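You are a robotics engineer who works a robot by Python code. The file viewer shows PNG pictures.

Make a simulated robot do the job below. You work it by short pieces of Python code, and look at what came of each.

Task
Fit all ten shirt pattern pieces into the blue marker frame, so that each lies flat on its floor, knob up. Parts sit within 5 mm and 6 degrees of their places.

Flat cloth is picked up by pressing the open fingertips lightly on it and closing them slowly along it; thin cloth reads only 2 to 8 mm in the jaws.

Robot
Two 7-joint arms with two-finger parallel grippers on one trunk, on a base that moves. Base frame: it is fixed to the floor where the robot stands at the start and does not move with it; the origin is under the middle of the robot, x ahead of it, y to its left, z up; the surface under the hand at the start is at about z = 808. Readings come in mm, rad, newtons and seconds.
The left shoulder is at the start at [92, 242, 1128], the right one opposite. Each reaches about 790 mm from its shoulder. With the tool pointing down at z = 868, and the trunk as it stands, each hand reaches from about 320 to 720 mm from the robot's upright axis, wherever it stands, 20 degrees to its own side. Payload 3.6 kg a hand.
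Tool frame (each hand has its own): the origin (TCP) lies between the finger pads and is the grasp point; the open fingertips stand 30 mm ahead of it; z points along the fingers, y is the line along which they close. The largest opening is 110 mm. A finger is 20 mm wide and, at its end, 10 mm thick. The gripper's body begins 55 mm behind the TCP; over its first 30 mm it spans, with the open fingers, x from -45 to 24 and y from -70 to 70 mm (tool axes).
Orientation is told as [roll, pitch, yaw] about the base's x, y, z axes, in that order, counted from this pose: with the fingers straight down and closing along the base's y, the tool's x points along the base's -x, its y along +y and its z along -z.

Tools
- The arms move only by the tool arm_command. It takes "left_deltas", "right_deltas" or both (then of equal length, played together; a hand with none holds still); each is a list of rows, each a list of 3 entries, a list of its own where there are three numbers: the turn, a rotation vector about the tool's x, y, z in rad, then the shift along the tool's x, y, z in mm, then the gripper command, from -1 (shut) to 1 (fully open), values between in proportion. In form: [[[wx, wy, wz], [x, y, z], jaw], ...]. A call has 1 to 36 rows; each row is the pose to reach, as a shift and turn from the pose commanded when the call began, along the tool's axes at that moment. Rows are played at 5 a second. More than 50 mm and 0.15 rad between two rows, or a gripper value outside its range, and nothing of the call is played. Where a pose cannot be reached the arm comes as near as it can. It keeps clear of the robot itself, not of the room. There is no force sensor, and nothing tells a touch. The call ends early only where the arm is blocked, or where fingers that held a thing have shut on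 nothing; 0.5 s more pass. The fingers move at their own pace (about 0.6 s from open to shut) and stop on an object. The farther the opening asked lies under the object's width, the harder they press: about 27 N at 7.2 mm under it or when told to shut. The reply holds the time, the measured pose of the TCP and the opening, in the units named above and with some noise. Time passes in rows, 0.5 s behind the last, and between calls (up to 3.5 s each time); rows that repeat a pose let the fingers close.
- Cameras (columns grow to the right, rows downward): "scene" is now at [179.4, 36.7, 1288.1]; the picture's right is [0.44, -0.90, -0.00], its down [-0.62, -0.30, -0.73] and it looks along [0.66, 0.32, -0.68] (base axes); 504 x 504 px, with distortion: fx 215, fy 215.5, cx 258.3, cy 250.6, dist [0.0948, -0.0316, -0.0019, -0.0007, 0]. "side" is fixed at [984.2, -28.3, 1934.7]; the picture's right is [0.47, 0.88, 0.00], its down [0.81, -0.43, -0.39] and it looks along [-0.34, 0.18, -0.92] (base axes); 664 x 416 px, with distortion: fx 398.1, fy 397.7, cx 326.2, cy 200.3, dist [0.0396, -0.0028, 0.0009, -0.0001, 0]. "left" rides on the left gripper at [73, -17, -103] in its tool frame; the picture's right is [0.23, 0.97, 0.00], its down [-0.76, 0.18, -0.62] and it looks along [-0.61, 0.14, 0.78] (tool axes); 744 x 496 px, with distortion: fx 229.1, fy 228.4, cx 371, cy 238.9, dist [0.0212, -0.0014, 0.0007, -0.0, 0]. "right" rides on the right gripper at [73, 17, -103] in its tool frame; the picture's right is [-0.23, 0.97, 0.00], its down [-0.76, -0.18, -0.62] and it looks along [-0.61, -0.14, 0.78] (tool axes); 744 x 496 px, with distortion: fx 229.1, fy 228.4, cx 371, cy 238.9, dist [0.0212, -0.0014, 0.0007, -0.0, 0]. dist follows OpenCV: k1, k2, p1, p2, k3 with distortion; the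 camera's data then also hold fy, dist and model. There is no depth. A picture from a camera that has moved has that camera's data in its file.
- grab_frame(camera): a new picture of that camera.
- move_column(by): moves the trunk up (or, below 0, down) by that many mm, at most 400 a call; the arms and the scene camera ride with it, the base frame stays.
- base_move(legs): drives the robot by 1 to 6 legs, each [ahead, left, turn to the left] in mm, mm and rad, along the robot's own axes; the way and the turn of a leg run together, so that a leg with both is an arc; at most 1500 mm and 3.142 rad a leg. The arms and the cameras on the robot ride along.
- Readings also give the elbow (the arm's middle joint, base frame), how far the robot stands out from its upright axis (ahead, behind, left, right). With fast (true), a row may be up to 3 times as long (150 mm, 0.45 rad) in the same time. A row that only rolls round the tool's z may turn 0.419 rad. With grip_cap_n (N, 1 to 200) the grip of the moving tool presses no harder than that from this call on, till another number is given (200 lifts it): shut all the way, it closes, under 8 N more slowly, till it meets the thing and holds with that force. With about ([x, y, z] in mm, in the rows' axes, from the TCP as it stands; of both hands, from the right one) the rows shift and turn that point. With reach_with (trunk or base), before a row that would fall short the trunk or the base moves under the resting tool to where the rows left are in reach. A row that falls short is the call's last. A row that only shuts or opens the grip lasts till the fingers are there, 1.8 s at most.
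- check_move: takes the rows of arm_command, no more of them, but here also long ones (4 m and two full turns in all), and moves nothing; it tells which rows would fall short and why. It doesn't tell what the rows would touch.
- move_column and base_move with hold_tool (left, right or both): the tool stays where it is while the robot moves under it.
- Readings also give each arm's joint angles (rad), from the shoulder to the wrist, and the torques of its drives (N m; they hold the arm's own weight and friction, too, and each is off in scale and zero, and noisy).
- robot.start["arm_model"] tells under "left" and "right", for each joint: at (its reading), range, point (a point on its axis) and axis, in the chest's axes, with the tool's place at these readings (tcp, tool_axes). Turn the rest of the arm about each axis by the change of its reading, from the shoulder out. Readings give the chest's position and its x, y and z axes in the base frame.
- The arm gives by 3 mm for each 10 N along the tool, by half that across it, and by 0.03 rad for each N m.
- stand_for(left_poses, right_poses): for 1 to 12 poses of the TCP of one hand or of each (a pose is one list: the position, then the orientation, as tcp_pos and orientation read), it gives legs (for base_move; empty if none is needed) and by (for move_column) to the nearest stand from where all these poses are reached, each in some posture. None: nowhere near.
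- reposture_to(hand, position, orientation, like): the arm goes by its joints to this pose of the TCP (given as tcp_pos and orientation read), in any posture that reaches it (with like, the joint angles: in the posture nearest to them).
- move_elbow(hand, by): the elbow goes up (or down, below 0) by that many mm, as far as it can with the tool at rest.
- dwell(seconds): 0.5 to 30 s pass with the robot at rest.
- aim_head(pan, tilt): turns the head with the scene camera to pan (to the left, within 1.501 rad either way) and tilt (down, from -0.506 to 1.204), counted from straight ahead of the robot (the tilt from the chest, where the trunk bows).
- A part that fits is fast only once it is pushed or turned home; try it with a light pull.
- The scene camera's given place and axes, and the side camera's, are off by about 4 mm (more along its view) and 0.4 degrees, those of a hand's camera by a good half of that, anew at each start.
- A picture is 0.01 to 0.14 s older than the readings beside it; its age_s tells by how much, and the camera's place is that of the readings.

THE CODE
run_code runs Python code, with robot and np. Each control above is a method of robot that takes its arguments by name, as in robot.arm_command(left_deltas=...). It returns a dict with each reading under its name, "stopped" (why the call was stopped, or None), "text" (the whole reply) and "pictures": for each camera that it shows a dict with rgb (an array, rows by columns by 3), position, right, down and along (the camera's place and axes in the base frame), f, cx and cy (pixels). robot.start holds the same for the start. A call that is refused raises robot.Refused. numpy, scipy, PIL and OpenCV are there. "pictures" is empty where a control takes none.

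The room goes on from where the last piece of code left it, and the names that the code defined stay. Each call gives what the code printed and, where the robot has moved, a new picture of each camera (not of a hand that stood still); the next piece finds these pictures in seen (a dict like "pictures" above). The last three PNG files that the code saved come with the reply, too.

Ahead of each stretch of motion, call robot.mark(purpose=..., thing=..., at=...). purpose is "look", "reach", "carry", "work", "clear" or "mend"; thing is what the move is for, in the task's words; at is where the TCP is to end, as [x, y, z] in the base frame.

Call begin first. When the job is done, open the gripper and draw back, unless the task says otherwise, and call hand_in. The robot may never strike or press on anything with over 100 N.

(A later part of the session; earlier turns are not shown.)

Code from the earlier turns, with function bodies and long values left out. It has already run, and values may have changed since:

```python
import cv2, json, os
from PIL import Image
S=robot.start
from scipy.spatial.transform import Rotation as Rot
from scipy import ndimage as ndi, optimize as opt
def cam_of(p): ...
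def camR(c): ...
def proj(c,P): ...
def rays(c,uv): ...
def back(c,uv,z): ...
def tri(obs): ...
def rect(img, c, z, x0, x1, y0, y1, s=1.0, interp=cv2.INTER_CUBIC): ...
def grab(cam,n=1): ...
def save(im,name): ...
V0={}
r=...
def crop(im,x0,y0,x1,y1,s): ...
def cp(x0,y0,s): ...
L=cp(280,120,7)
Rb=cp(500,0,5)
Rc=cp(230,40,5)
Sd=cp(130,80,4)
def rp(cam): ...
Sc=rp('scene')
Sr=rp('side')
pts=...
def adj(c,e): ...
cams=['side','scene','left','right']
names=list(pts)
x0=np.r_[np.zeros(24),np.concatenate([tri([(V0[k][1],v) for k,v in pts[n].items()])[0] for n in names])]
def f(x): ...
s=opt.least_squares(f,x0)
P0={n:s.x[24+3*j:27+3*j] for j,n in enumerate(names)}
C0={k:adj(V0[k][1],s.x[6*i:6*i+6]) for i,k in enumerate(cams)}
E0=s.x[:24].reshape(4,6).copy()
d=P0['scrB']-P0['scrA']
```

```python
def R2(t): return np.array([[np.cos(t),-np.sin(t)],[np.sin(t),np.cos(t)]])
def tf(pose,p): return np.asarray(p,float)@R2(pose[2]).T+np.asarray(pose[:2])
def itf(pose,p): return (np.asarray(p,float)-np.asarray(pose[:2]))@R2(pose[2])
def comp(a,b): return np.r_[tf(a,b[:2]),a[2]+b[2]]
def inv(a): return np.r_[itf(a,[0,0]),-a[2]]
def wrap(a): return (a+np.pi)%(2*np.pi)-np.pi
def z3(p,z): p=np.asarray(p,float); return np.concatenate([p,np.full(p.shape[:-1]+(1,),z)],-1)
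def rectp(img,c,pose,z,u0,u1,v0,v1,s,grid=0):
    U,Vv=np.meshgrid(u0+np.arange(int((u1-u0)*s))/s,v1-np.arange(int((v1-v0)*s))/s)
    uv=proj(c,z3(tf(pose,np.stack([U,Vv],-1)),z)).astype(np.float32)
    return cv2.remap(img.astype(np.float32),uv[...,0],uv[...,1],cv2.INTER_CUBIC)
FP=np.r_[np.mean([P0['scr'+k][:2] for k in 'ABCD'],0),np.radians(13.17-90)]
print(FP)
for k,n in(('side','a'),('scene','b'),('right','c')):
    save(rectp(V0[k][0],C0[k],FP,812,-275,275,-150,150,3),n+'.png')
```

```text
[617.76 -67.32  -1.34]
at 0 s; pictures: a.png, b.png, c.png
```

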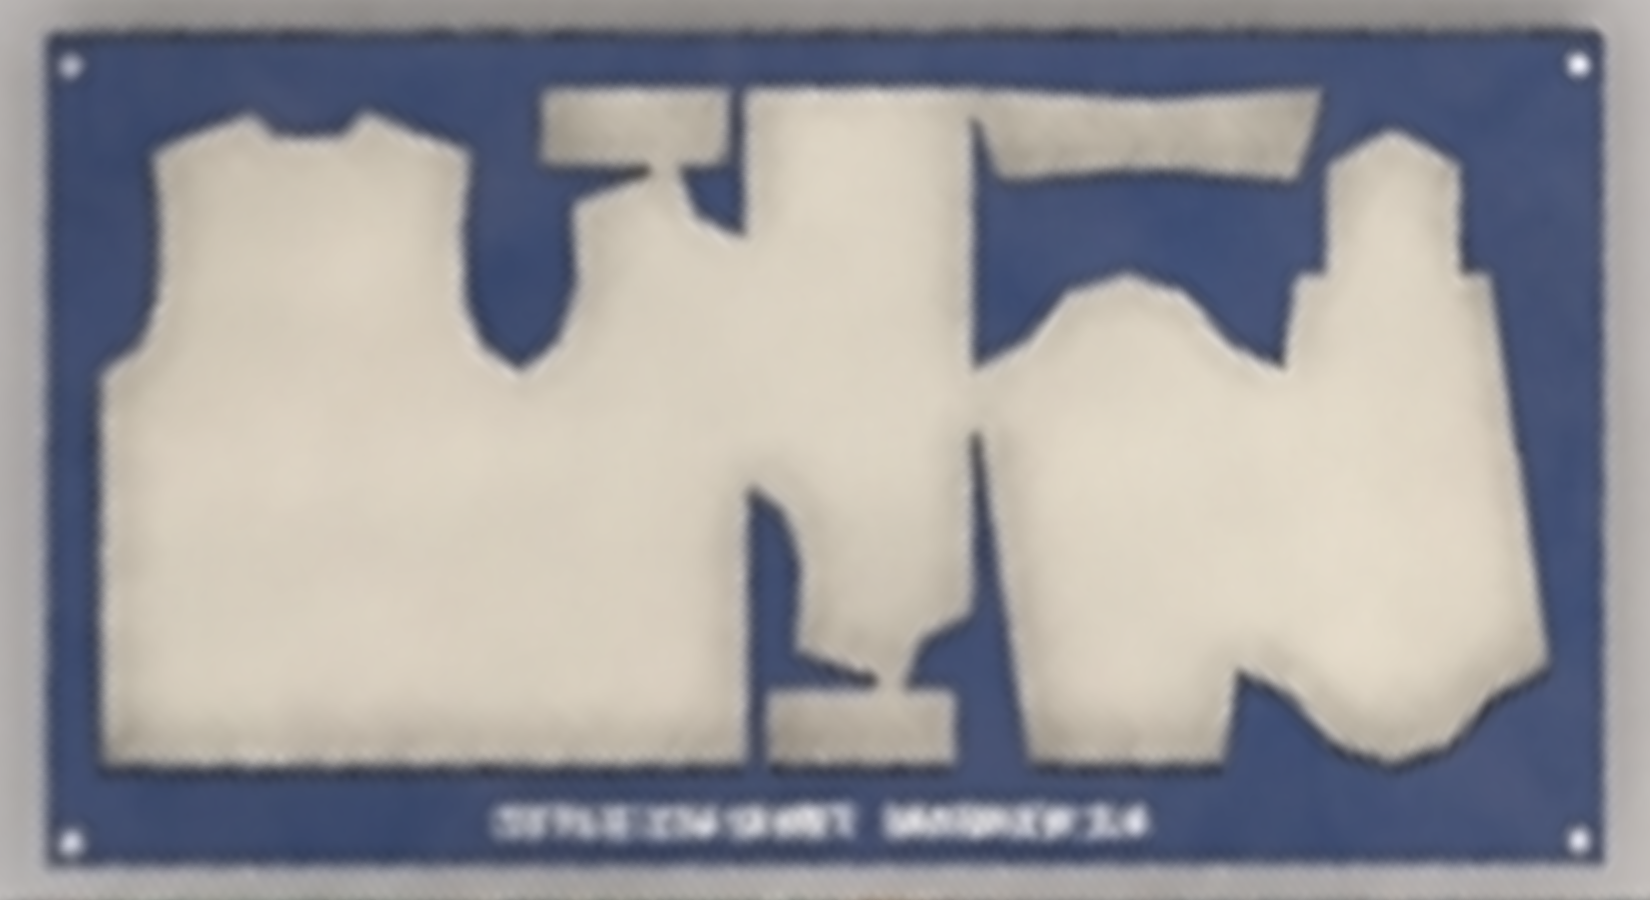

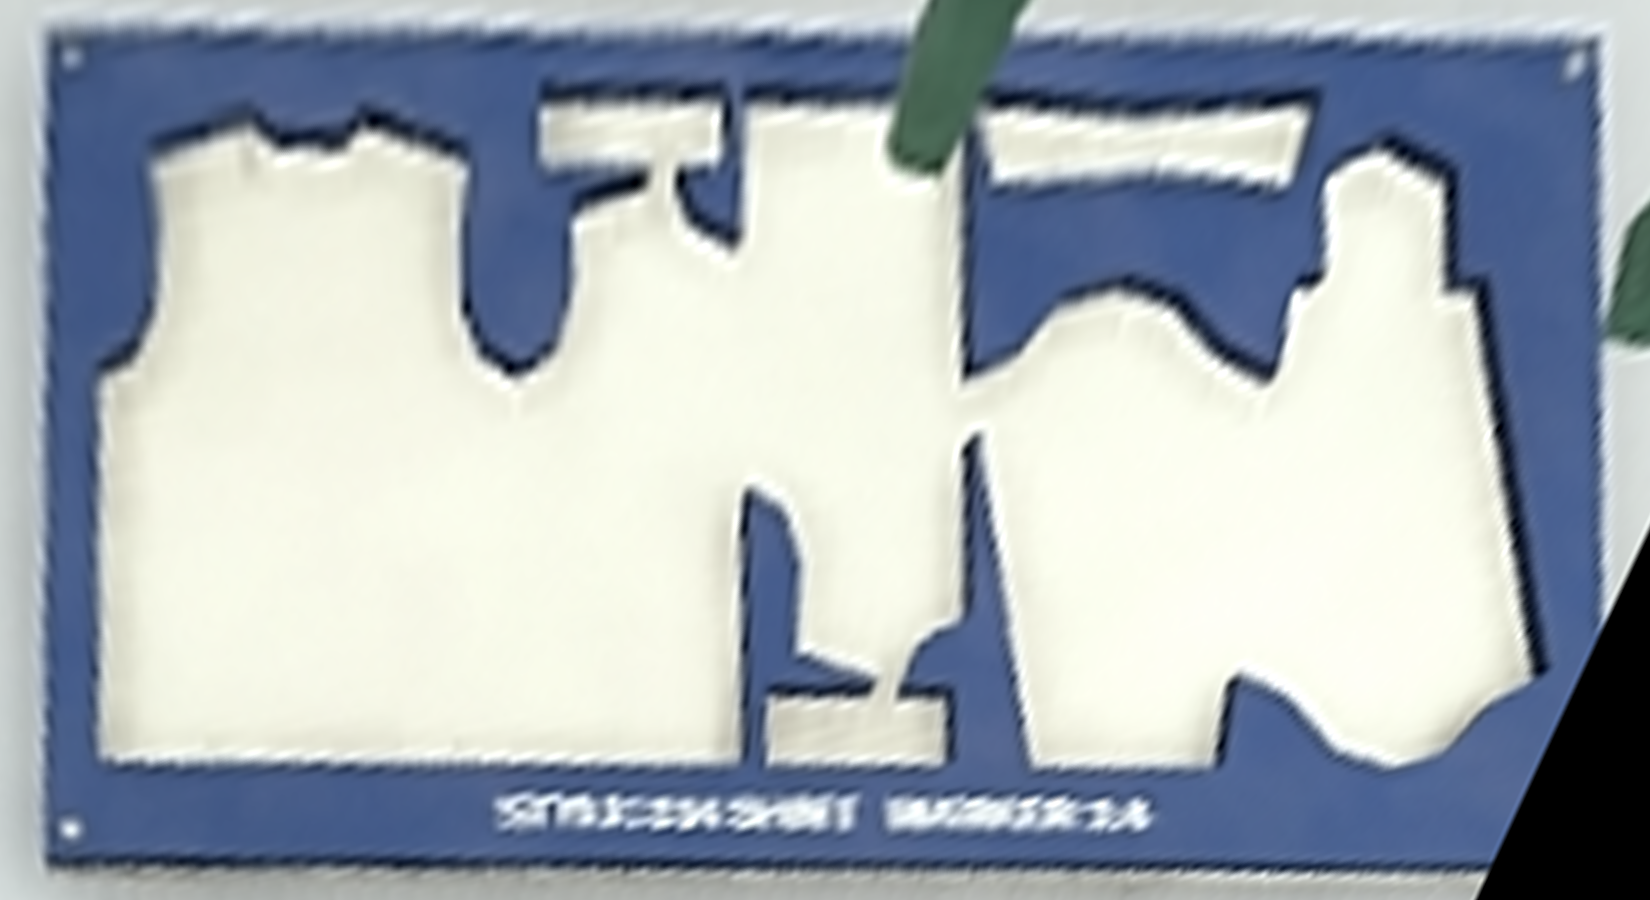

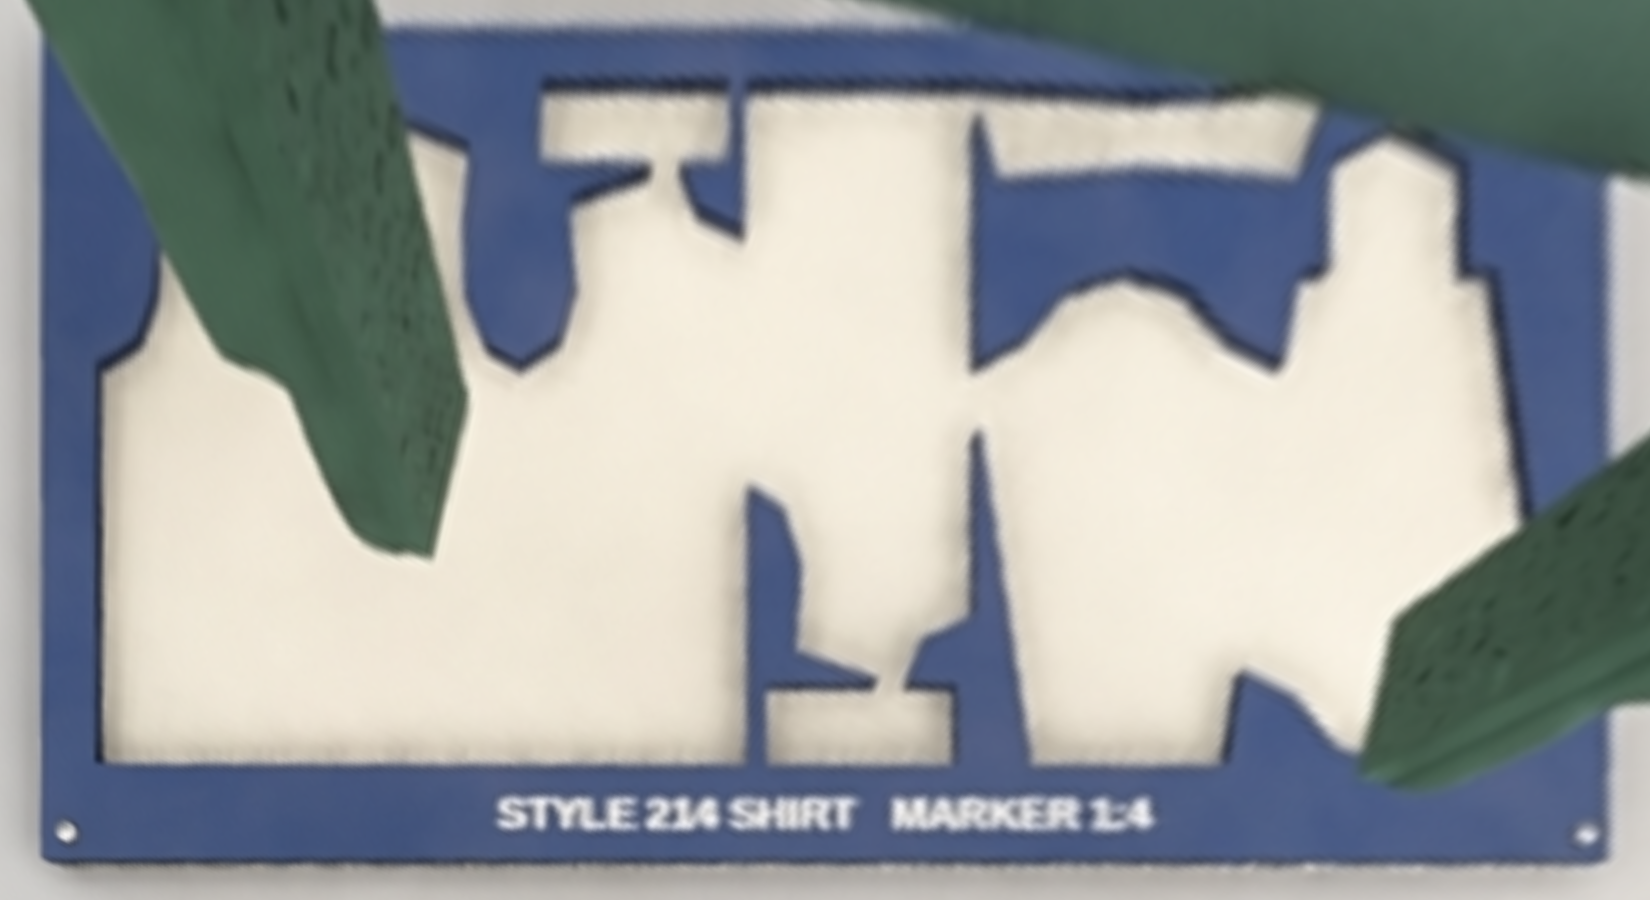

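```python
# nominal camera mounts (camera poses are noise free -> exact TCP pose)
CH=np.array(S['chest axes']).T
def ortho(R): u,s,vt=np.linalg.svd(R); return u@vt
MOUNT={}
for h,sy in(('left',-17),('right',17)):
    Rt=ortho(CH@np.array(S['arm_model'][h]['tool_axes']))
    print(h,Rt.round(4).tolist())
    MOUNT[h]=(np.array([73,sy,-103.]),camR(V0[h][1])@Rt)
    print(MOUNT[h][1].round(4).tolist())
def tcp_from_cam(h,c):
    Rt=camR(c).T@MOUNT[h][1]; return c['position']-Rt@MOUNT[h][0],Rt
# shapes (piece outlines, CCW), origin near knob
def sym(half,bot=None,top=None):
    half=np.array(half,float);m=half[::-1]*[-1,1]
    return np.vstack(([[0,bot]] if bot is not None else [])+[half]+([[0,top]] if top is not None else [])+[m])
def shape(kind,p):
    if kind=='back': return sym([[p[0],-84],[p[0],p[1]],p[2:4],p[4:6],p[6:8]])
    if kind=='yoke': return sym([[p[0],-15],p[1:3],p[3:5],p[5:7]])
    if kind=='sleeve': return sym([[p[0],-82],p[1:3],p[3:5],p[5:7]],top=p[7])
    if kind=='cuff': return sym([[p[0],-p[1]],[p[0],p[1]]])
    if kind=='collar': return sym([[p[0],-14.5],p[1:3]],bot=p[3],top=p[4])
    if kind=='pocket': return sym([[p[0],-20.5],p[1:3]],top=p[3])
    if kind=='front': return np.array([[-36.5,-92],[p[0],-92],[p[0],p[1]],p[2:4],p[4:6],p[6:8],p[8:10],p[10:12],[-36.5,p[12]]],float)
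KIND=dict(back='back',yoke='yoke',lf='front',rf='front',sl1='sleeve',sl2='sleeve',cf1='cuff',cf2='cuff',collar='collar',pocket='pocket')
SLOTK=dict(back='back',yoke='yoke',lf='lf',rf='rf',slA='sl1',slB='sl1',cfA='cf1',cfB='cf1',collar='collar',pocket='pocket')
def poly(M,n):
    P=shape(KIND[n],M['sh_'+KIND[n]])
    return (P*[-1,1])[::-1] if n=='rf' else P
def knob(M,n):
    k=M['kn_'+KIND[n]]; return k*[-1,1] if n=='rf' else k
def offset(P,c):
    e=np.roll(P,-1,0)-P;n=np.c_[e[:,1],-e[:,0]];n/=np.linalg.norm(n,axis=1,keepdims=True)
    m=np.roll(n,1,0);return P+c*(n+m)/(1+(n*m).sum(1))[:,None]
A=lambda *a:np.array(a,float)
M={'sh_back':A(69,46,55.8,54.5,49.3,72,50,92),'sh_yoke':A(50,51.5,9,19.7,22.5,12.3,15),
'sh_sleeve':A(31.7,52,47.5,33.7,57.5,19.3,73.5,80.5),'sh_cuff':A(30.3,11.7),'sh_collar':A(49,57.3,14.7,-10.5,11),
'sh_pocket':A(21.3,21.3,15,26),'sh_front':A(36.8,82.5,20.8,90.6,13.3,106.5,-19,94,-17.8,65.5,-24.3,46.7,38.8)}
for k in set(KIND.values()): M['kn_'+k]=A(0,0)
M['kn_front']=A(2,0)
SLOTA=dict(back=0,yoke=0,lf=0,rf=np.pi,slA=0,slB=np.pi,cfA=0,cfB=0,collar=0,pocket=0)
for k,v in dict(back=(-171.5,-20.3),yoke=(-171.5,89),lf=(-63.8,-12.3),rf=(11.5,28),slA=(101,-22.3),slB=(189.7,-24),cfA=(-63.3,108.4),cfB=(12,-92.7),collar=(107.7,105.2),pocket=(190,80.5)).items(): M['slot_'+k]=A(*v)
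M['frame']=FP.copy();M['fsize']=A(259.5,138);M['clr']=A(1.);M['zt']=A(803.7);M['th']=A(4);M['ffl']=A(3);M['fdep']=A(5);M['kr']=A(7);M['kh']=A(17)
def ppose(X,Y,X2,Y2):
    p=back(C0['side'],[Sr(X,Y),Sr(X2,Y2)],808)[:,:2];d=p[1]-p[0];return np.r_[p[0],np.arctan2(d[1],d[0])-np.pi/2]
for k,v in dict(back=(528,253,402,310),yoke=(271,724,310,757),lf=(365,891,208,932),rf=(166,319,140,165),sl1=(503,631,627,615),sl2=(904,187,836,82),cf1=(281,220,331,220),cf2=(730,180,780,172),collar=(1123,133,1173,139),pocket=(240,535,268,502)).items(): M['pose_'+k]=ppose(*v)
for i,k in enumerate(cams): M['cam_'+k]=np.r_[camR(V0[k][1])@E0[i,:3],camR(V0[k][1])@E0[i,3:]]
VIEWS={}
def addview(vid,cam,im,c,objs): VIEWS[vid]=dict(cam=cam,im=im.astype(np.float32),c=c,R=camR(c),objs=dict(objs),meas=[])
def vcam(M,vid):
    v=VIEWS[vid];e=M['cam_'+v['cam']]+M.get('v_'+vid,0);c=dict(v['c']);R=v['R']
    c['position']=c['position']+e[:3]@R
    c['right'],c['down'],c['along']=cv2.Rodrigues(e[3:]*1e-3)[0].T@R
    return c
STATE={n:('table','pose_'+n) for n in KIND}
for k in cams: addview(k+'0',k,*V0[k],STATE)
def slotpose(M,s): return np.r_[M['slot_'+s],SLOTA[s]]
def place3(M,vid,n,P):
    # P: local (x,y,z above the piece's top) -> world
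    st=VIEWS[vid]['objs'][n];q=M[st[1]]
    if st[0]=='table': return np.c_[tf(q,P[:,:2]),P[:,2]+M['zt']+M['th']]
    if st[0]=='frame': return np.c_[tf(q,P[:,:2]),P[:,2]+M['zt']+M['ffl']+M['th']]
    if st[0]=='hand':
        p,Rt=VIEWS[vid]['tcp'];Q=np.c_[P[:,:2]@R2(q[2]).T,P[:,2]]@cv2.Rodrigues(A(q[4],q[5],0))[0].T+A(q[0],q[1],q[3])
        return p+(Q*[-1,1,-1])@Rt.T
def outline(M,vid,o):
    # returns world top vertices, vector to bottom, sign (+1 material inside)
    if o=='outer':
        a,b=M['fsize'];return z3(tf(M['frame'],[[-a,-b],[a,-b],[a,b],[-a,b]]),(M['zt']+M['ffl']+M['fdep'])[0]),A(0,0,-(M['ffl']+M['fdep'])[0]),1
    if o.startswith('S:'):
        s=o[2:];return z3(tf(comp(M['frame'],slotpose(M,s)),offset(poly(M,SLOTK[s]),M['clr'][0])),(M['zt']+M['ffl']+M['fdep'])[0]),A(0,0,-M['fdep'][0]),-1
    return place3(M,vid,o,z3(poly(M,o),0)),A(0,0,-M['th'][0]),1
def allobjs(vid): return ['outer']+['S:'+s for s in SLOTK]+list(VIEWS[vid]['objs'])
def knobpts(M,vid,n,phi,hf):
    k=knob(M,n);return place3(M,vid,n,np.c_[k[0]+M['kr']*np.cos(phi),k[1]+M['kr']*np.sin(phi),hf*M['kh']])
def overlay(vid,box,s,name,meas=True,lines=True):
    v=VIEWS[vid];c=vcam(M,vid);im=np.ascontiguousarray(np.clip(crop(v['im'],*box,s),0,255).astype(np.uint8))
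    T=lambda uv:np.round(((uv-A(box[0],box[1])+.5)*s-.5)*16).astype(np.int32)
    def pl(W,col):
        uv=proj(c,W)
        for a,b in zip(uv,np.roll(uv,-1,0)):
            if min(a.min(),b.min())>-2000 and max(a.max(),b.max())<3000: cv2.line(im,tuple(map(int,T(a))),tuple(map(int,T(b))),col,1,cv2.LINE_AA,4)
    for o in allobjs(vid) if lines else []:
        W,_,sg=outline(M,vid,o);W=np.concatenate([np.linspace(a,b,8,endpoint=False) for a,b in zip(W,np.roll(W,-1,0))])
        pl(W,(255,0,0) if o in KIND else (0,200,0))
        if o in KIND:
            ph=np.linspace(0,2*np.pi,24,endpoint=False)
            for hf in(0,1): pl(knobpts(M,vid,o,ph,np.full(24,hf)),(0,255,255))
    if meas:
        for m in v['meas']:
            for uv in m['uv']: cv2.circle(im,tuple(map(int,T(uv))),32,(255,0,255),-1,cv2.LINE_AA,4)
    save(im,name)
overlay('side0',(130,80,540,400),4,'a.png');overlay('right0',(230,0,744,290),3,'b.png');overlay('left0',(0,120,520,290),3,'c.png')
```

```text
left [[-0.9182, -0.0011, -0.396], [-0.0009, 1.0, -0.0005], [0.396, -0.0001, -0.9182]]
[[0.2097, 0.9735, 0.091], [-0.4523, 0.1791, -0.8737], [-0.8669, 0.1421, 0.4779]]
right [[-0.9186, -0.0004, -0.3952], [-0.0004, 1.0, -0.0002], [0.3952, -0.0, -0.9186]]
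[[-0.2093, 0.9737, -0.0899], [-0.4543, -0.1782, -0.8729], [-0.8659, -0.1419, 0.4796]]
at 0 s; pictures: a.png, b.png, c.png
```

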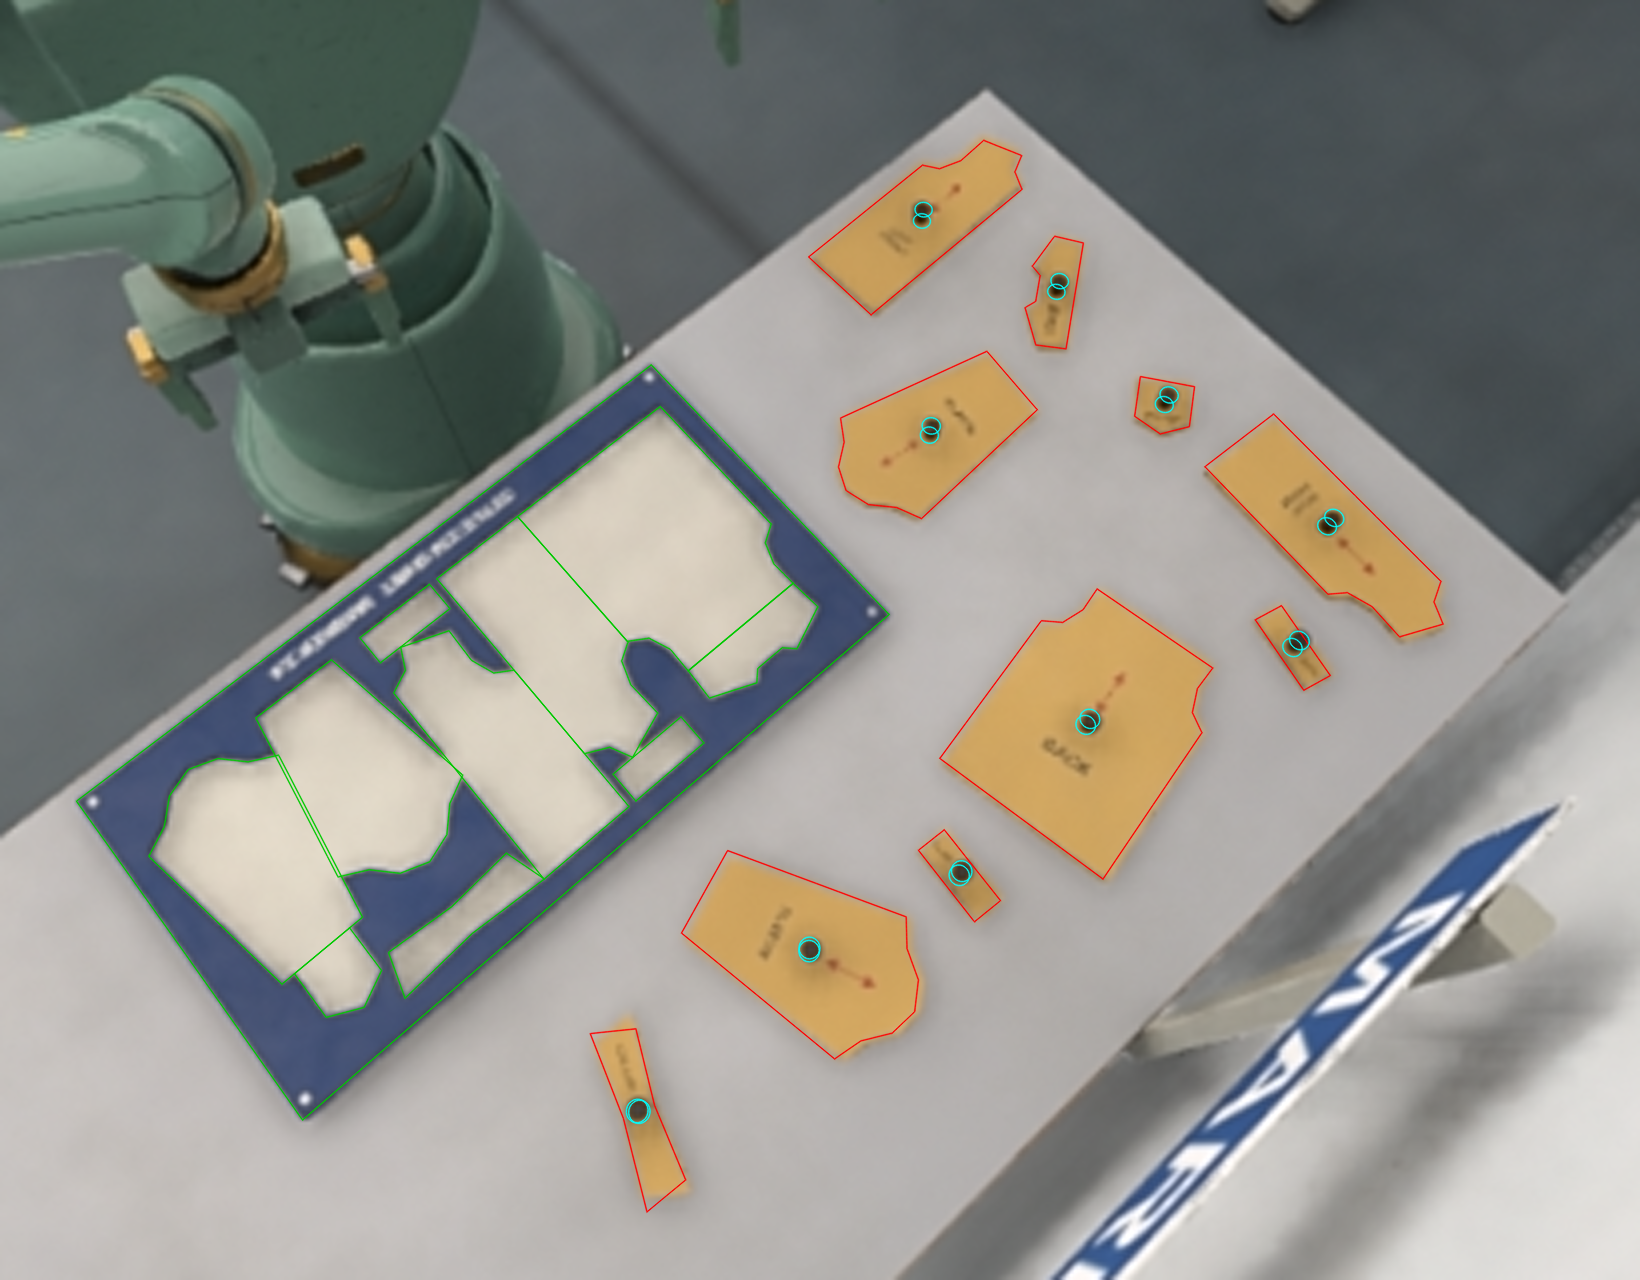

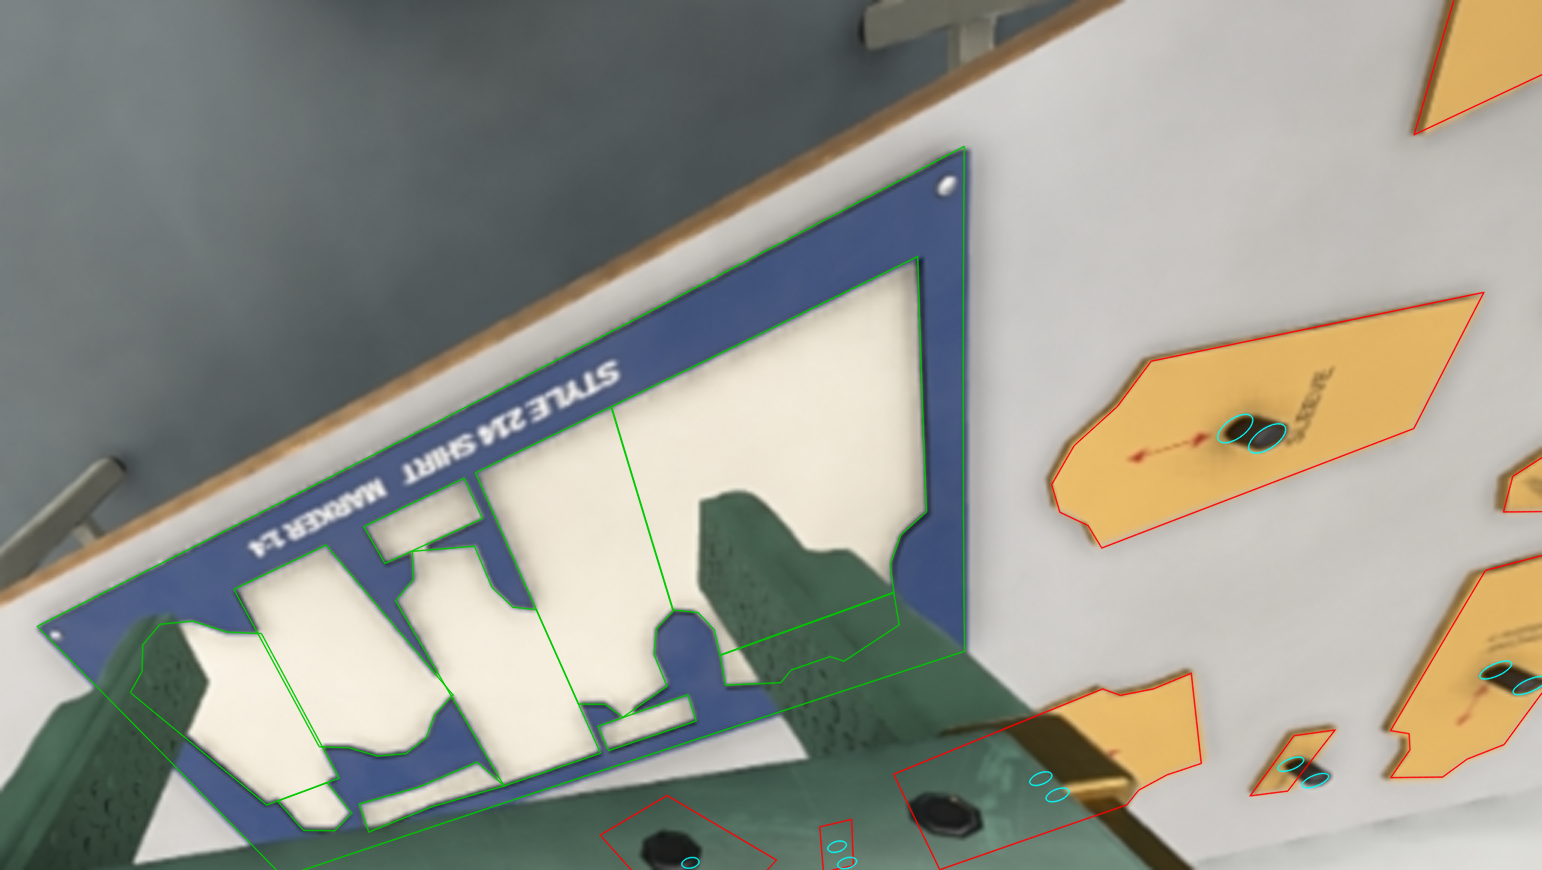

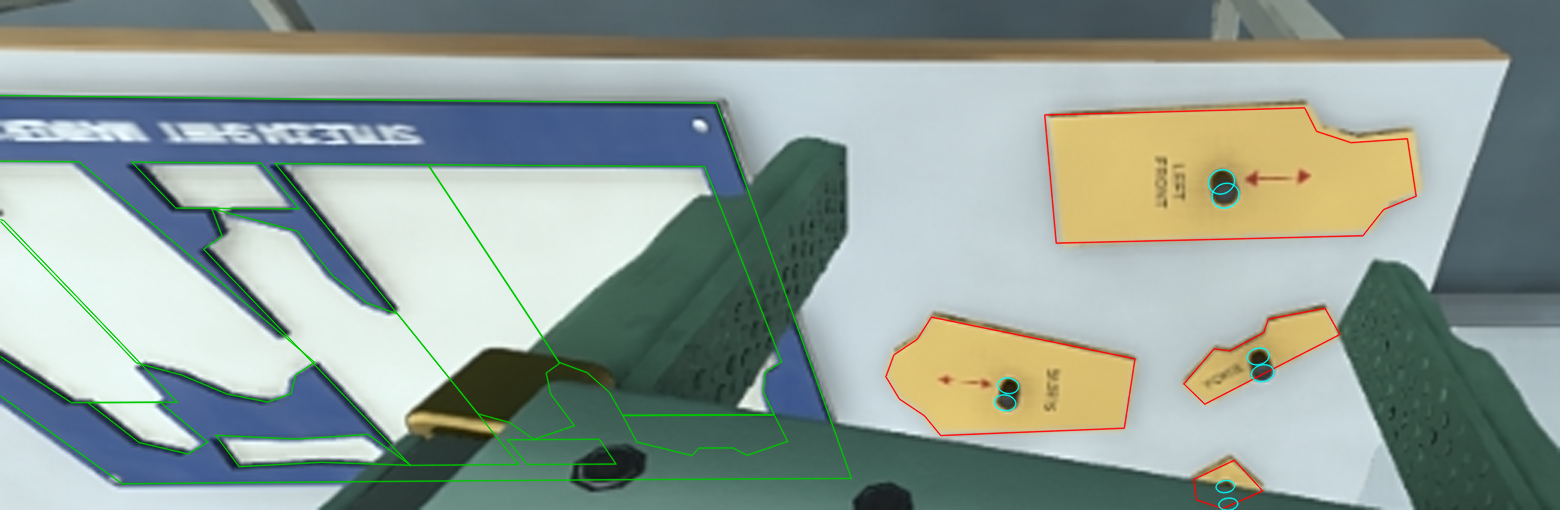

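```python
for h,sy in(('left',-17),('right',17)):
    Rt=ortho(CH@np.array(S['arm_model'][h]['tool_axes']).T)
    MOUNT[h]=(np.array([73,sy,-103.]),camR(V0[h][1])@Rt); print(MOUNT[h][1].round(4).tolist())
M['pose_collar'][2]+=np.pi
from scipy.special import ndtr
import time
def samp(im,uv):
    sh=uv.shape[:-1];u=uv.reshape(-1,2)
    return np.stack([ndi.map_coordinates(im[...,k],[u[:,1],u[:,0]],order=1,mode='nearest') for k in range(im.shape[2])],-1).reshape(*sh,im.shape[2])
def isy(c): return (c[...,0]>1.35*c[...,2])&(c[...,0]>c[...,1]*1.04)&(c[...,0]>105)&(c[...,1]>.68*c[...,0])
def isb(c): return (c[...,2]>1.4*c[...,0])&(c[...,2]>1.2*c[...,1])&(c[...,2]>55)
def isw(c): return (c.min(-1)>100)&(c.max(-1)<1.3*c.min(-1))
def isg(c): return (c[...,1]>1.17*c[...,0])&(c[...,1]>1.03*c[...,2])&(c[...,1]>30)
def isk(c): return (c.max(-1)<100)&(c.max(-1)-c.min(-1)<32)
SIG=dict(side=.75,scene=.55,left=.7,right=.7)
def fitprof(v,uv,nrm,w,rng,half=3.0,along=2.0):
    # profile: material | side band of width w | ground
    tg=np.c_[-nrm[:,1],nrm[:,0]];N=len(uv)
    lo=-(half+rng);hi=half+rng+w
    d=lo+(hi-lo)[:,None]*np.linspace(0,1,36)[None]
    pos=uv[:,None,None]+d[:,:,None,None]*nrm[:,None,None]+np.linspace(-along,along,5)[None,None,:,None]*tg[:,None,None]
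    I=samp(v['im'],pos).mean(2)
    H,W_=v['im'].shape[:2]
    ok=(pos[...,0].min((1,2))>1)&(pos[...,0].max((1,2))<W_-2)&(pos[...,1].min((1,2))>1)&(pos[...,1].max((1,2))<H-2)
    if 'occ' not in v:
        g=ndi.binary_opening(isg(cv2.GaussianBlur(v['im'],(0,0),.8)),iterations=2);v['occ']=ndi.binary_dilation(g,iterations=1).astype(np.float32)[...,None]
    ok&=samp(v['occ'],pos).max((1,2,3))<.5
    best=np.full(N,1e18);out=np.zeros((N,8))
    sg=SIG[v['cam']]
    for de in np.arange(-rng,rng+.01,.1 if rng<=2 else .25):
        a=ndtr((d-de)/sg);b=ndtr((d-de-w[:,None])/sg)
        for k in(.15,.3,.45,.6,.75,.9):
            X=np.stack([1-a+k*(a-b),b],-1)
            co=np.linalg.solve(X.transpose(0,2,1)@X+1e-6*np.eye(2),X.transpose(0,2,1)@I)
            r=((X@co-I)**2).mean((1,2));u=r<best;best[u]=r[u]
            out[u]=np.c_[np.full(N,de),np.full(N,k),co.reshape(N,6)][u]
    de,k,T,B=out[:,0],out[:,1],out[:,2:5],out[:,5:8]
    con=np.sqrt(((T-B)**2).mean(1))
    ok&=(abs(de)<rng-.05)&(np.sqrt(best)<.2*con+2)
    c1=((k[:,None]*T-B)**2).sum(1);c0=(((1-k)[:,None]*T)**2).sum(1)
    lam=np.where(w>0,c1/(c0+c1+1e-9),0)
    return ok,de,lam,T,B
def inpoly(P,pts):
    P=np.ascontiguousarray(P,np.float32).reshape(-1,1,2);return np.array([cv2.pointPolygonTest(P,(float(a),float(b)),True) for a,b in pts])
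def measure(vid,rng=2.,only=None):
    v=VIEWS[vid];c=vcam(M,vid);res=[m for m in v['meas'] if only is not None and m['o'] not in only]
    ph=np.linspace(0,2*np.pi,24,endpoint=False)
    hull={n:cv2.convexHull(proj(c,knobpts(M,vid,n,np.r_[ph,ph],np.repeat([0.,1],24))).astype(np.float32)) for n in v['objs']}
    hull={n:h for n,h in hull.items() if h.min()>-500}
    slots={s:outline(M,vid,'S:'+s)[0][:,:2] for s in SLOTK}
    for o in allobjs(vid):
        if only is not None and o not in only: continue
        W,dn,sg=outline(M,vid,o);W2=np.roll(W,-1,0);I=[];Tt=[]
        for i in range(len(W)):
            t=np.linspace(0,1,200);uv=proj(c,W[i]+t[:,None]*(W2[i]-W[i]))
            good=(uv[:,0]>-20)&(uv[:,0]<770)&(uv[:,1]>-20)&(uv[:,1]<520)
            if good.sum()<3: continue
            t=t[good];uv=uv[good];l=np.r_[0,np.cumsum(np.linalg.norm(np.diff(uv,axis=0),axis=1))]
            if l[-1]<6: continue
            n=max(1,int((l[-1]-4)/6));ls=2+(l[-1]-4)*(np.arange(n)+.5)/n
            I+=[i]*n;Tt+=list(np.interp(ls,l,t))
        if I:
            I=np.array(I);Tt=np.array(Tt);E=W2[I]-W[I];P=W[I]+Tt[:,None]*E;E/=np.linalg.norm(E,axis=1,keepdims=True)
            No=sg*np.c_[E[:,1],-E[:,0],0*Tt];uv=proj(c,P);tg=proj(c,P+E)-uv;tg/=np.linalg.norm(tg,axis=1,keepdims=True)+1e-9
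            nr=np.c_[tg[:,1],-tg[:,0]];sc=((proj(c,P+No)-uv)*nr).sum(1);nr*=np.sign(sc)[:,None];sc=abs(sc)+1e-6
            w=np.clip(((proj(c,P+dn)-uv)*nr).sum(1),0,30)
            ok,de,lam,T,B=fitprof(v,uv,nr,w,rng,half=2.5)
            if o in KIND:
                ok&=isy(T)&(isw(B)|isb(B))
                if v['objs'][o][0]=='frame': ok&=isw(B)
            else: ok&=isb(T)&isw(B)
            if o.startswith('S:'):
                for s,Q in slots.items():
                    if s!=o[2:]:
                        for fr in(0,.5,1): ok&=inpoly(Q,(P-No*(fr*(2.+rng)/sc)[:,None])[:,:2])<-.5
            for n,h in hull.items(): ok&=inpoly(h,uv)<-(3+rng)
            if ok.any(): res.append(dict(o=o,kind='e',i=I[ok],t=Tt[ok],lam=lam[ok],n=nr[ok],w=w[ok],sc=sc[ok],uv=(uv+nr*(de+lam*w)[:,None])[ok]))
        if o in hull and v['cam'] in('left','right'):
            ax=knobpts(M,vid,o,ph,0*ph).mean(0);dv=ax-c['position'];a0=np.arctan2(dv[1],dv[0])
            p0=knobpts(M,vid,o,A(0),A(0))[0]-ax;a0-=np.arctan2(p0[1],p0[0])
            rel=np.r_[np.linspace(-1.2,1.2,7),np.pi+np.linspace(-1.2,1.2,7),[np.pi/2]*2,[-np.pi/2]*2]
            be=np.arcsin(min(1,M['kr'][0]/np.hypot(*dv[:2])));rel[14:16]+=be;rel[16:]-=be
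            phi=a0+rel;hf=np.r_[[1.]*7,[0.]*7,.3,.7,.3,.7]
            uv=proj(c,knobpts(M,vid,o,phi,hf));sd=np.arange(18)>=14
            tg=proj(c,knobpts(M,vid,o,phi+.01*~sd,hf+.01*sd))-uv;tg/=np.linalg.norm(tg,axis=1,keepdims=True)+1e-9
            nr=np.c_[tg[:,1],-tg[:,0]];nr*=np.sign(((uv-uv.mean(0))*nr).sum(1))[:,None]
            ok,de,lam,T,B=fitprof(v,uv,nr,np.zeros(18),rng,half=1.5,along=.7)
            ok&=isk(T)&(isy(B)|isw(B))
            if ok.sum()>3: res.append(dict(o=o,kind='k',phi=phi[ok],hf=hf[ok],n=nr[ok],uv=(uv+nr*de[:,None])[ok]))
    v['meas']=res
def resid(M,vid,split=False):
    v=VIEWS[vid]
    if not v['meas']: return np.zeros(0)
    Ps=[]
    for m in v['meas']:
        if m['kind']=='e':
            W,dn,_=outline(M,vid,m['o']);a=W[m['i']];Ps.append(a+m['t'][:,None]*(W[(m['i']+1)%len(W)]-a)+m['lam'][:,None]*dn)
        else: Ps.append(knobpts(M,vid,m['o'],m['phi'],m['hf']))
    r=((proj(vcam(M,vid),np.concatenate(Ps))-np.concatenate([m['uv'] for m in v['meas']]))*np.concatenate([m['n'] for m in v['meas']])).sum(1)
    b=M['bias_'+v['cam']];r=r+np.concatenate([np.full(len(m['uv']),b[2] if m['kind']=='k' else b[0] if m['o'] in KIND else b[1]) for m in v['meas']])
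    return np.split(r,np.cumsum([len(p) for p in Ps])[:-1]) if split else r
for k in cams: M['bias_'+k]=np.zeros(3)
PRI={}
for k in cams:
    PRI['cam_'+k]=(np.zeros(6),A(3,3,5,5,5,5) if k in('side','scene') else A(1.5,1.5,2.5,3,3,3));PRI['bias_'+k]=(np.zeros(3),np.full(3,.1))
for k in M:
    if k[:3] in('sh_','kn_') or k in('th','ffl','fdep','kr','kh','clr'): PRI[k]=(M[k].copy(),np.full(len(M[k]),2.))
for k in('back','yoke','sleeve','collar','pocket'): PRI['kn_'+k][1][0]=.02
PRI['kn_cuff'][1][:]=.02
def solve(vids,keys,it=3,sig=.5,verbose=True):
    idx=[(k,j) for k in keys for j in range(len(M[k]))];n=len(idx)
    for _ in range(it):
        H=np.zeros((n,n));g=np.zeros(n)
        for vid in vids:
            v=VIEWS[vid];r=resid(M,vid)
            if not len(r): continue
            os_={m['o'] for m in v['meas']};used={v['objs'][o][1] for o in os_ if o in KIND}
            J=np.zeros((len(r),n))
            for a,(k,j) in enumerate(idx):
                if k.startswith(('cam_','bias_')) and not k.endswith(v['cam']): continue
                if k.startswith('v_') and k!='v_'+vid: continue
                if k.startswith(('pose_','hand_','put_')) and k not in used: continue
                if k.startswith('slot_') and 'S:'+k[5:] not in os_: continue
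                o=M[k][j];M[k][j]=o+1e-4;J[:,a]=(resid(M,vid)-r)/1e-4;M[k][j]=o
            w=1/(1+(r/.45)**2)/sig**2*v.get('wt',1)
            H+=J.T@(J*w[:,None]);g+=J.T@(w*r)
        for a,(k,j) in enumerate(idx):
            if k in PRI: s=PRI[k][1][j];H[a,a]+=1/s**2;g[a]+=(M[k][j]-PRI[k][0][j])/s**2
            else: H[a,a]+=1e-2
        dx=-np.linalg.solve(H,g)
        for a,(k,j) in enumerate(idx): M[k][j]+=dx[a]
    sd=np.sqrt(np.diag(np.linalg.inv(H)));SD={k:np.array([sd[a] for a,(kk,j) in enumerate(idx) if kk==k]) for k in keys}
    if verbose: print({vid:(len(resid(M,vid)),round(float(1.48*np.median(abs(resid(M,vid)))),2)) for vid in vids})
    return SD
t=time.time()
for rng in(3.,2.,1.5):
    for vid in VIEWS: measure(vid,rng)
    SD=solve(list(VIEWS),list(M),3);print(time.time()-t)
for k in M: print(k,M[k],SD[k] if len(M[k])<7 else '')
overlay('side0',(130,80,540,400),4,'a.png');overlay('right0',(230,0,744,290),3,'b.png');overlay('scene0',(110,180,504,380),4,'c.png')
```

```text
[[0.2286, 0.9735, 0.0002], [-0.7616, 0.179, -0.6229], [-0.6064, 0.1423, 0.7823]]
[[-0.2278, 0.9737, -0.0], [-0.7619, -0.1783, -0.6226], [-0.6063, -0.1419, 0.7825]]
{'side0': (253, 0.09), 'scene0': (199, 0.16), 'left0': (273, 0.1), 'right0': (337, 0.14)}
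2.7046937942504883
{'side0': (275, 0.09), 'scene0': (214, 0.14), 'left0': (269, 0.13), 'right0': (344, 0.1)}
5.8449671268463135
{'side0': (284, 0.12), 'scene0': (228, 0.13), 'left0': (272, 0.11), 'right0': (346, 0.11)}
8.754206418991089
sh_back [69.33 46.31 56.45 54.93 50.   72.18 50.27 94.17] 
sh_yoke [50.2  51.94  9.58 19.77 22.66 12.3  14.52] 
sh_sleeve [31.57 51.33 48.71 33.79 57.97 19.25 73.87 81.14] 
sh_cuff [30.32 12.51] [0.4  0.26]
sh_collar [ 49.45  57.74  15.56 -11.    11.66] [1.59 1.63 0.94 1.17 0.94]
sh_pocket [21.45 21.64 15.44 26.25] [1.08 1.09 1.65 1.59]
sh_front [ 37.55  82.52  21.34  90.88  13.87 106.48 -19.39  94.57 -17.74  65.5  -24.37  46.82  38.96] 
kn_back [0. 0.] [0.02 2.  ]
kn_front [ 2.61 -1.96] [0.47 0.43]
kn_collar [0. 0.] [0.02 2.  ]
kn_pocket [0. 0.] [0.02 2.  ]
kn_yoke [-0.    0.12] [0.02 0.68]
kn_cuff [-0. -0.] [0.02 0.02]
kn_sleeve [-0.   -1.23] [0.02 0.43]
slot_back [-170.68  -21.52] [0.56 0.34]
slot_yoke [-170.61   88.09] [0.86 1.04]
slot_lf [-64.12 -13.57] [0.47 0.37]
slot_rf [10.71 26.59] [0.39 0.49]
slot_slA [100.21 -24.07] [0.39 0.37]
slot_slB [188.63 -25.76] [0.56 0.56]
slot_cfA [-63.08 106.16] [0.91 0.59]
slot_cfB [ 11.6  -93.27] [0.51 0.35]
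slot_collar [107.89 102.7 ] [1.09 0.72]
slot_pocket [188.96  77.7 ] [0.65 1.26]
frame [618.62 -65.84  -1.34] [1.34 1.23 0.  ]
fsize [258.22 136.52] [0.68 0.39]
clr [0.72] [0.22]
zt [804.53] [1.78]
th [3.47] [0.64]
ffl [6.01] [0.58]
fdep [5.97] [0.38]
kr [6.29] [0.22]
kh [17.26] [0.41]
pose_back [831.36 300.92   0.44] [1.7  1.34 0.01]
pose_yoke [518.48 472.39  -3.85] [1.43 1.41 0.01]
pose_lf [404.7  410.84   0.28] [1.27 1.14 0.  ]
pose_rf [788.99 540.46  -1.39] [1.66 1.63 0.01]
pose_sl1 [579.17 317.59  -3.04] [1.3  1.24 0.  ]
pose_sl2 [875.65  52.69  -0.97] [1.67 1.34 0.01]
pose_cf1 [851.89 466.93  -3.13] [1.83 1.65 0.06]
pose_cf2 [878.34 167.76  -2.94] [1.91 1.53 0.05]
pose_collar [908.05 -93.98  -0.11] [2.   1.58 0.01]
pose_pocket [642.28 491.85  -2.21] [1.77 1.65 0.14]
cam_side [-1.41 -2.6   6.4  -0.49  3.46 -0.37] [2.27 2.27 2.56 1.92 1.88 1.7 ]
cam_scene [-2.68  5.28 -0.49  2.04 -2.07  0.01] [1.32 1.28 1.58 1.42 1.79 1.31]
cam_left [-0.23  0.7   0.3  -0.82  0.68  1.91] [1.12 1.07 1.52 1.5  1.38 1.39]
cam_right [ 0.13  1.62  0.52 -2.56 -1.31 -2.62] [1.09 1.04 1.49 1.23 1.36 1.4 ]
bias_side [-0.   -0.01  0.  ] [0.05 0.06 0.1 ]
bias_scene [ 0.04 -0.07  0.  ] [0.06 0.05 0.1 ]
bias_left [ 0.03 -0.04 -0.03] [0.07 0.07 0.09]
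bias_right [0.06 0.03 0.01] [0.08 0.06 0.09]
at 0 s; pictures: a.png, b.png, c.png
```

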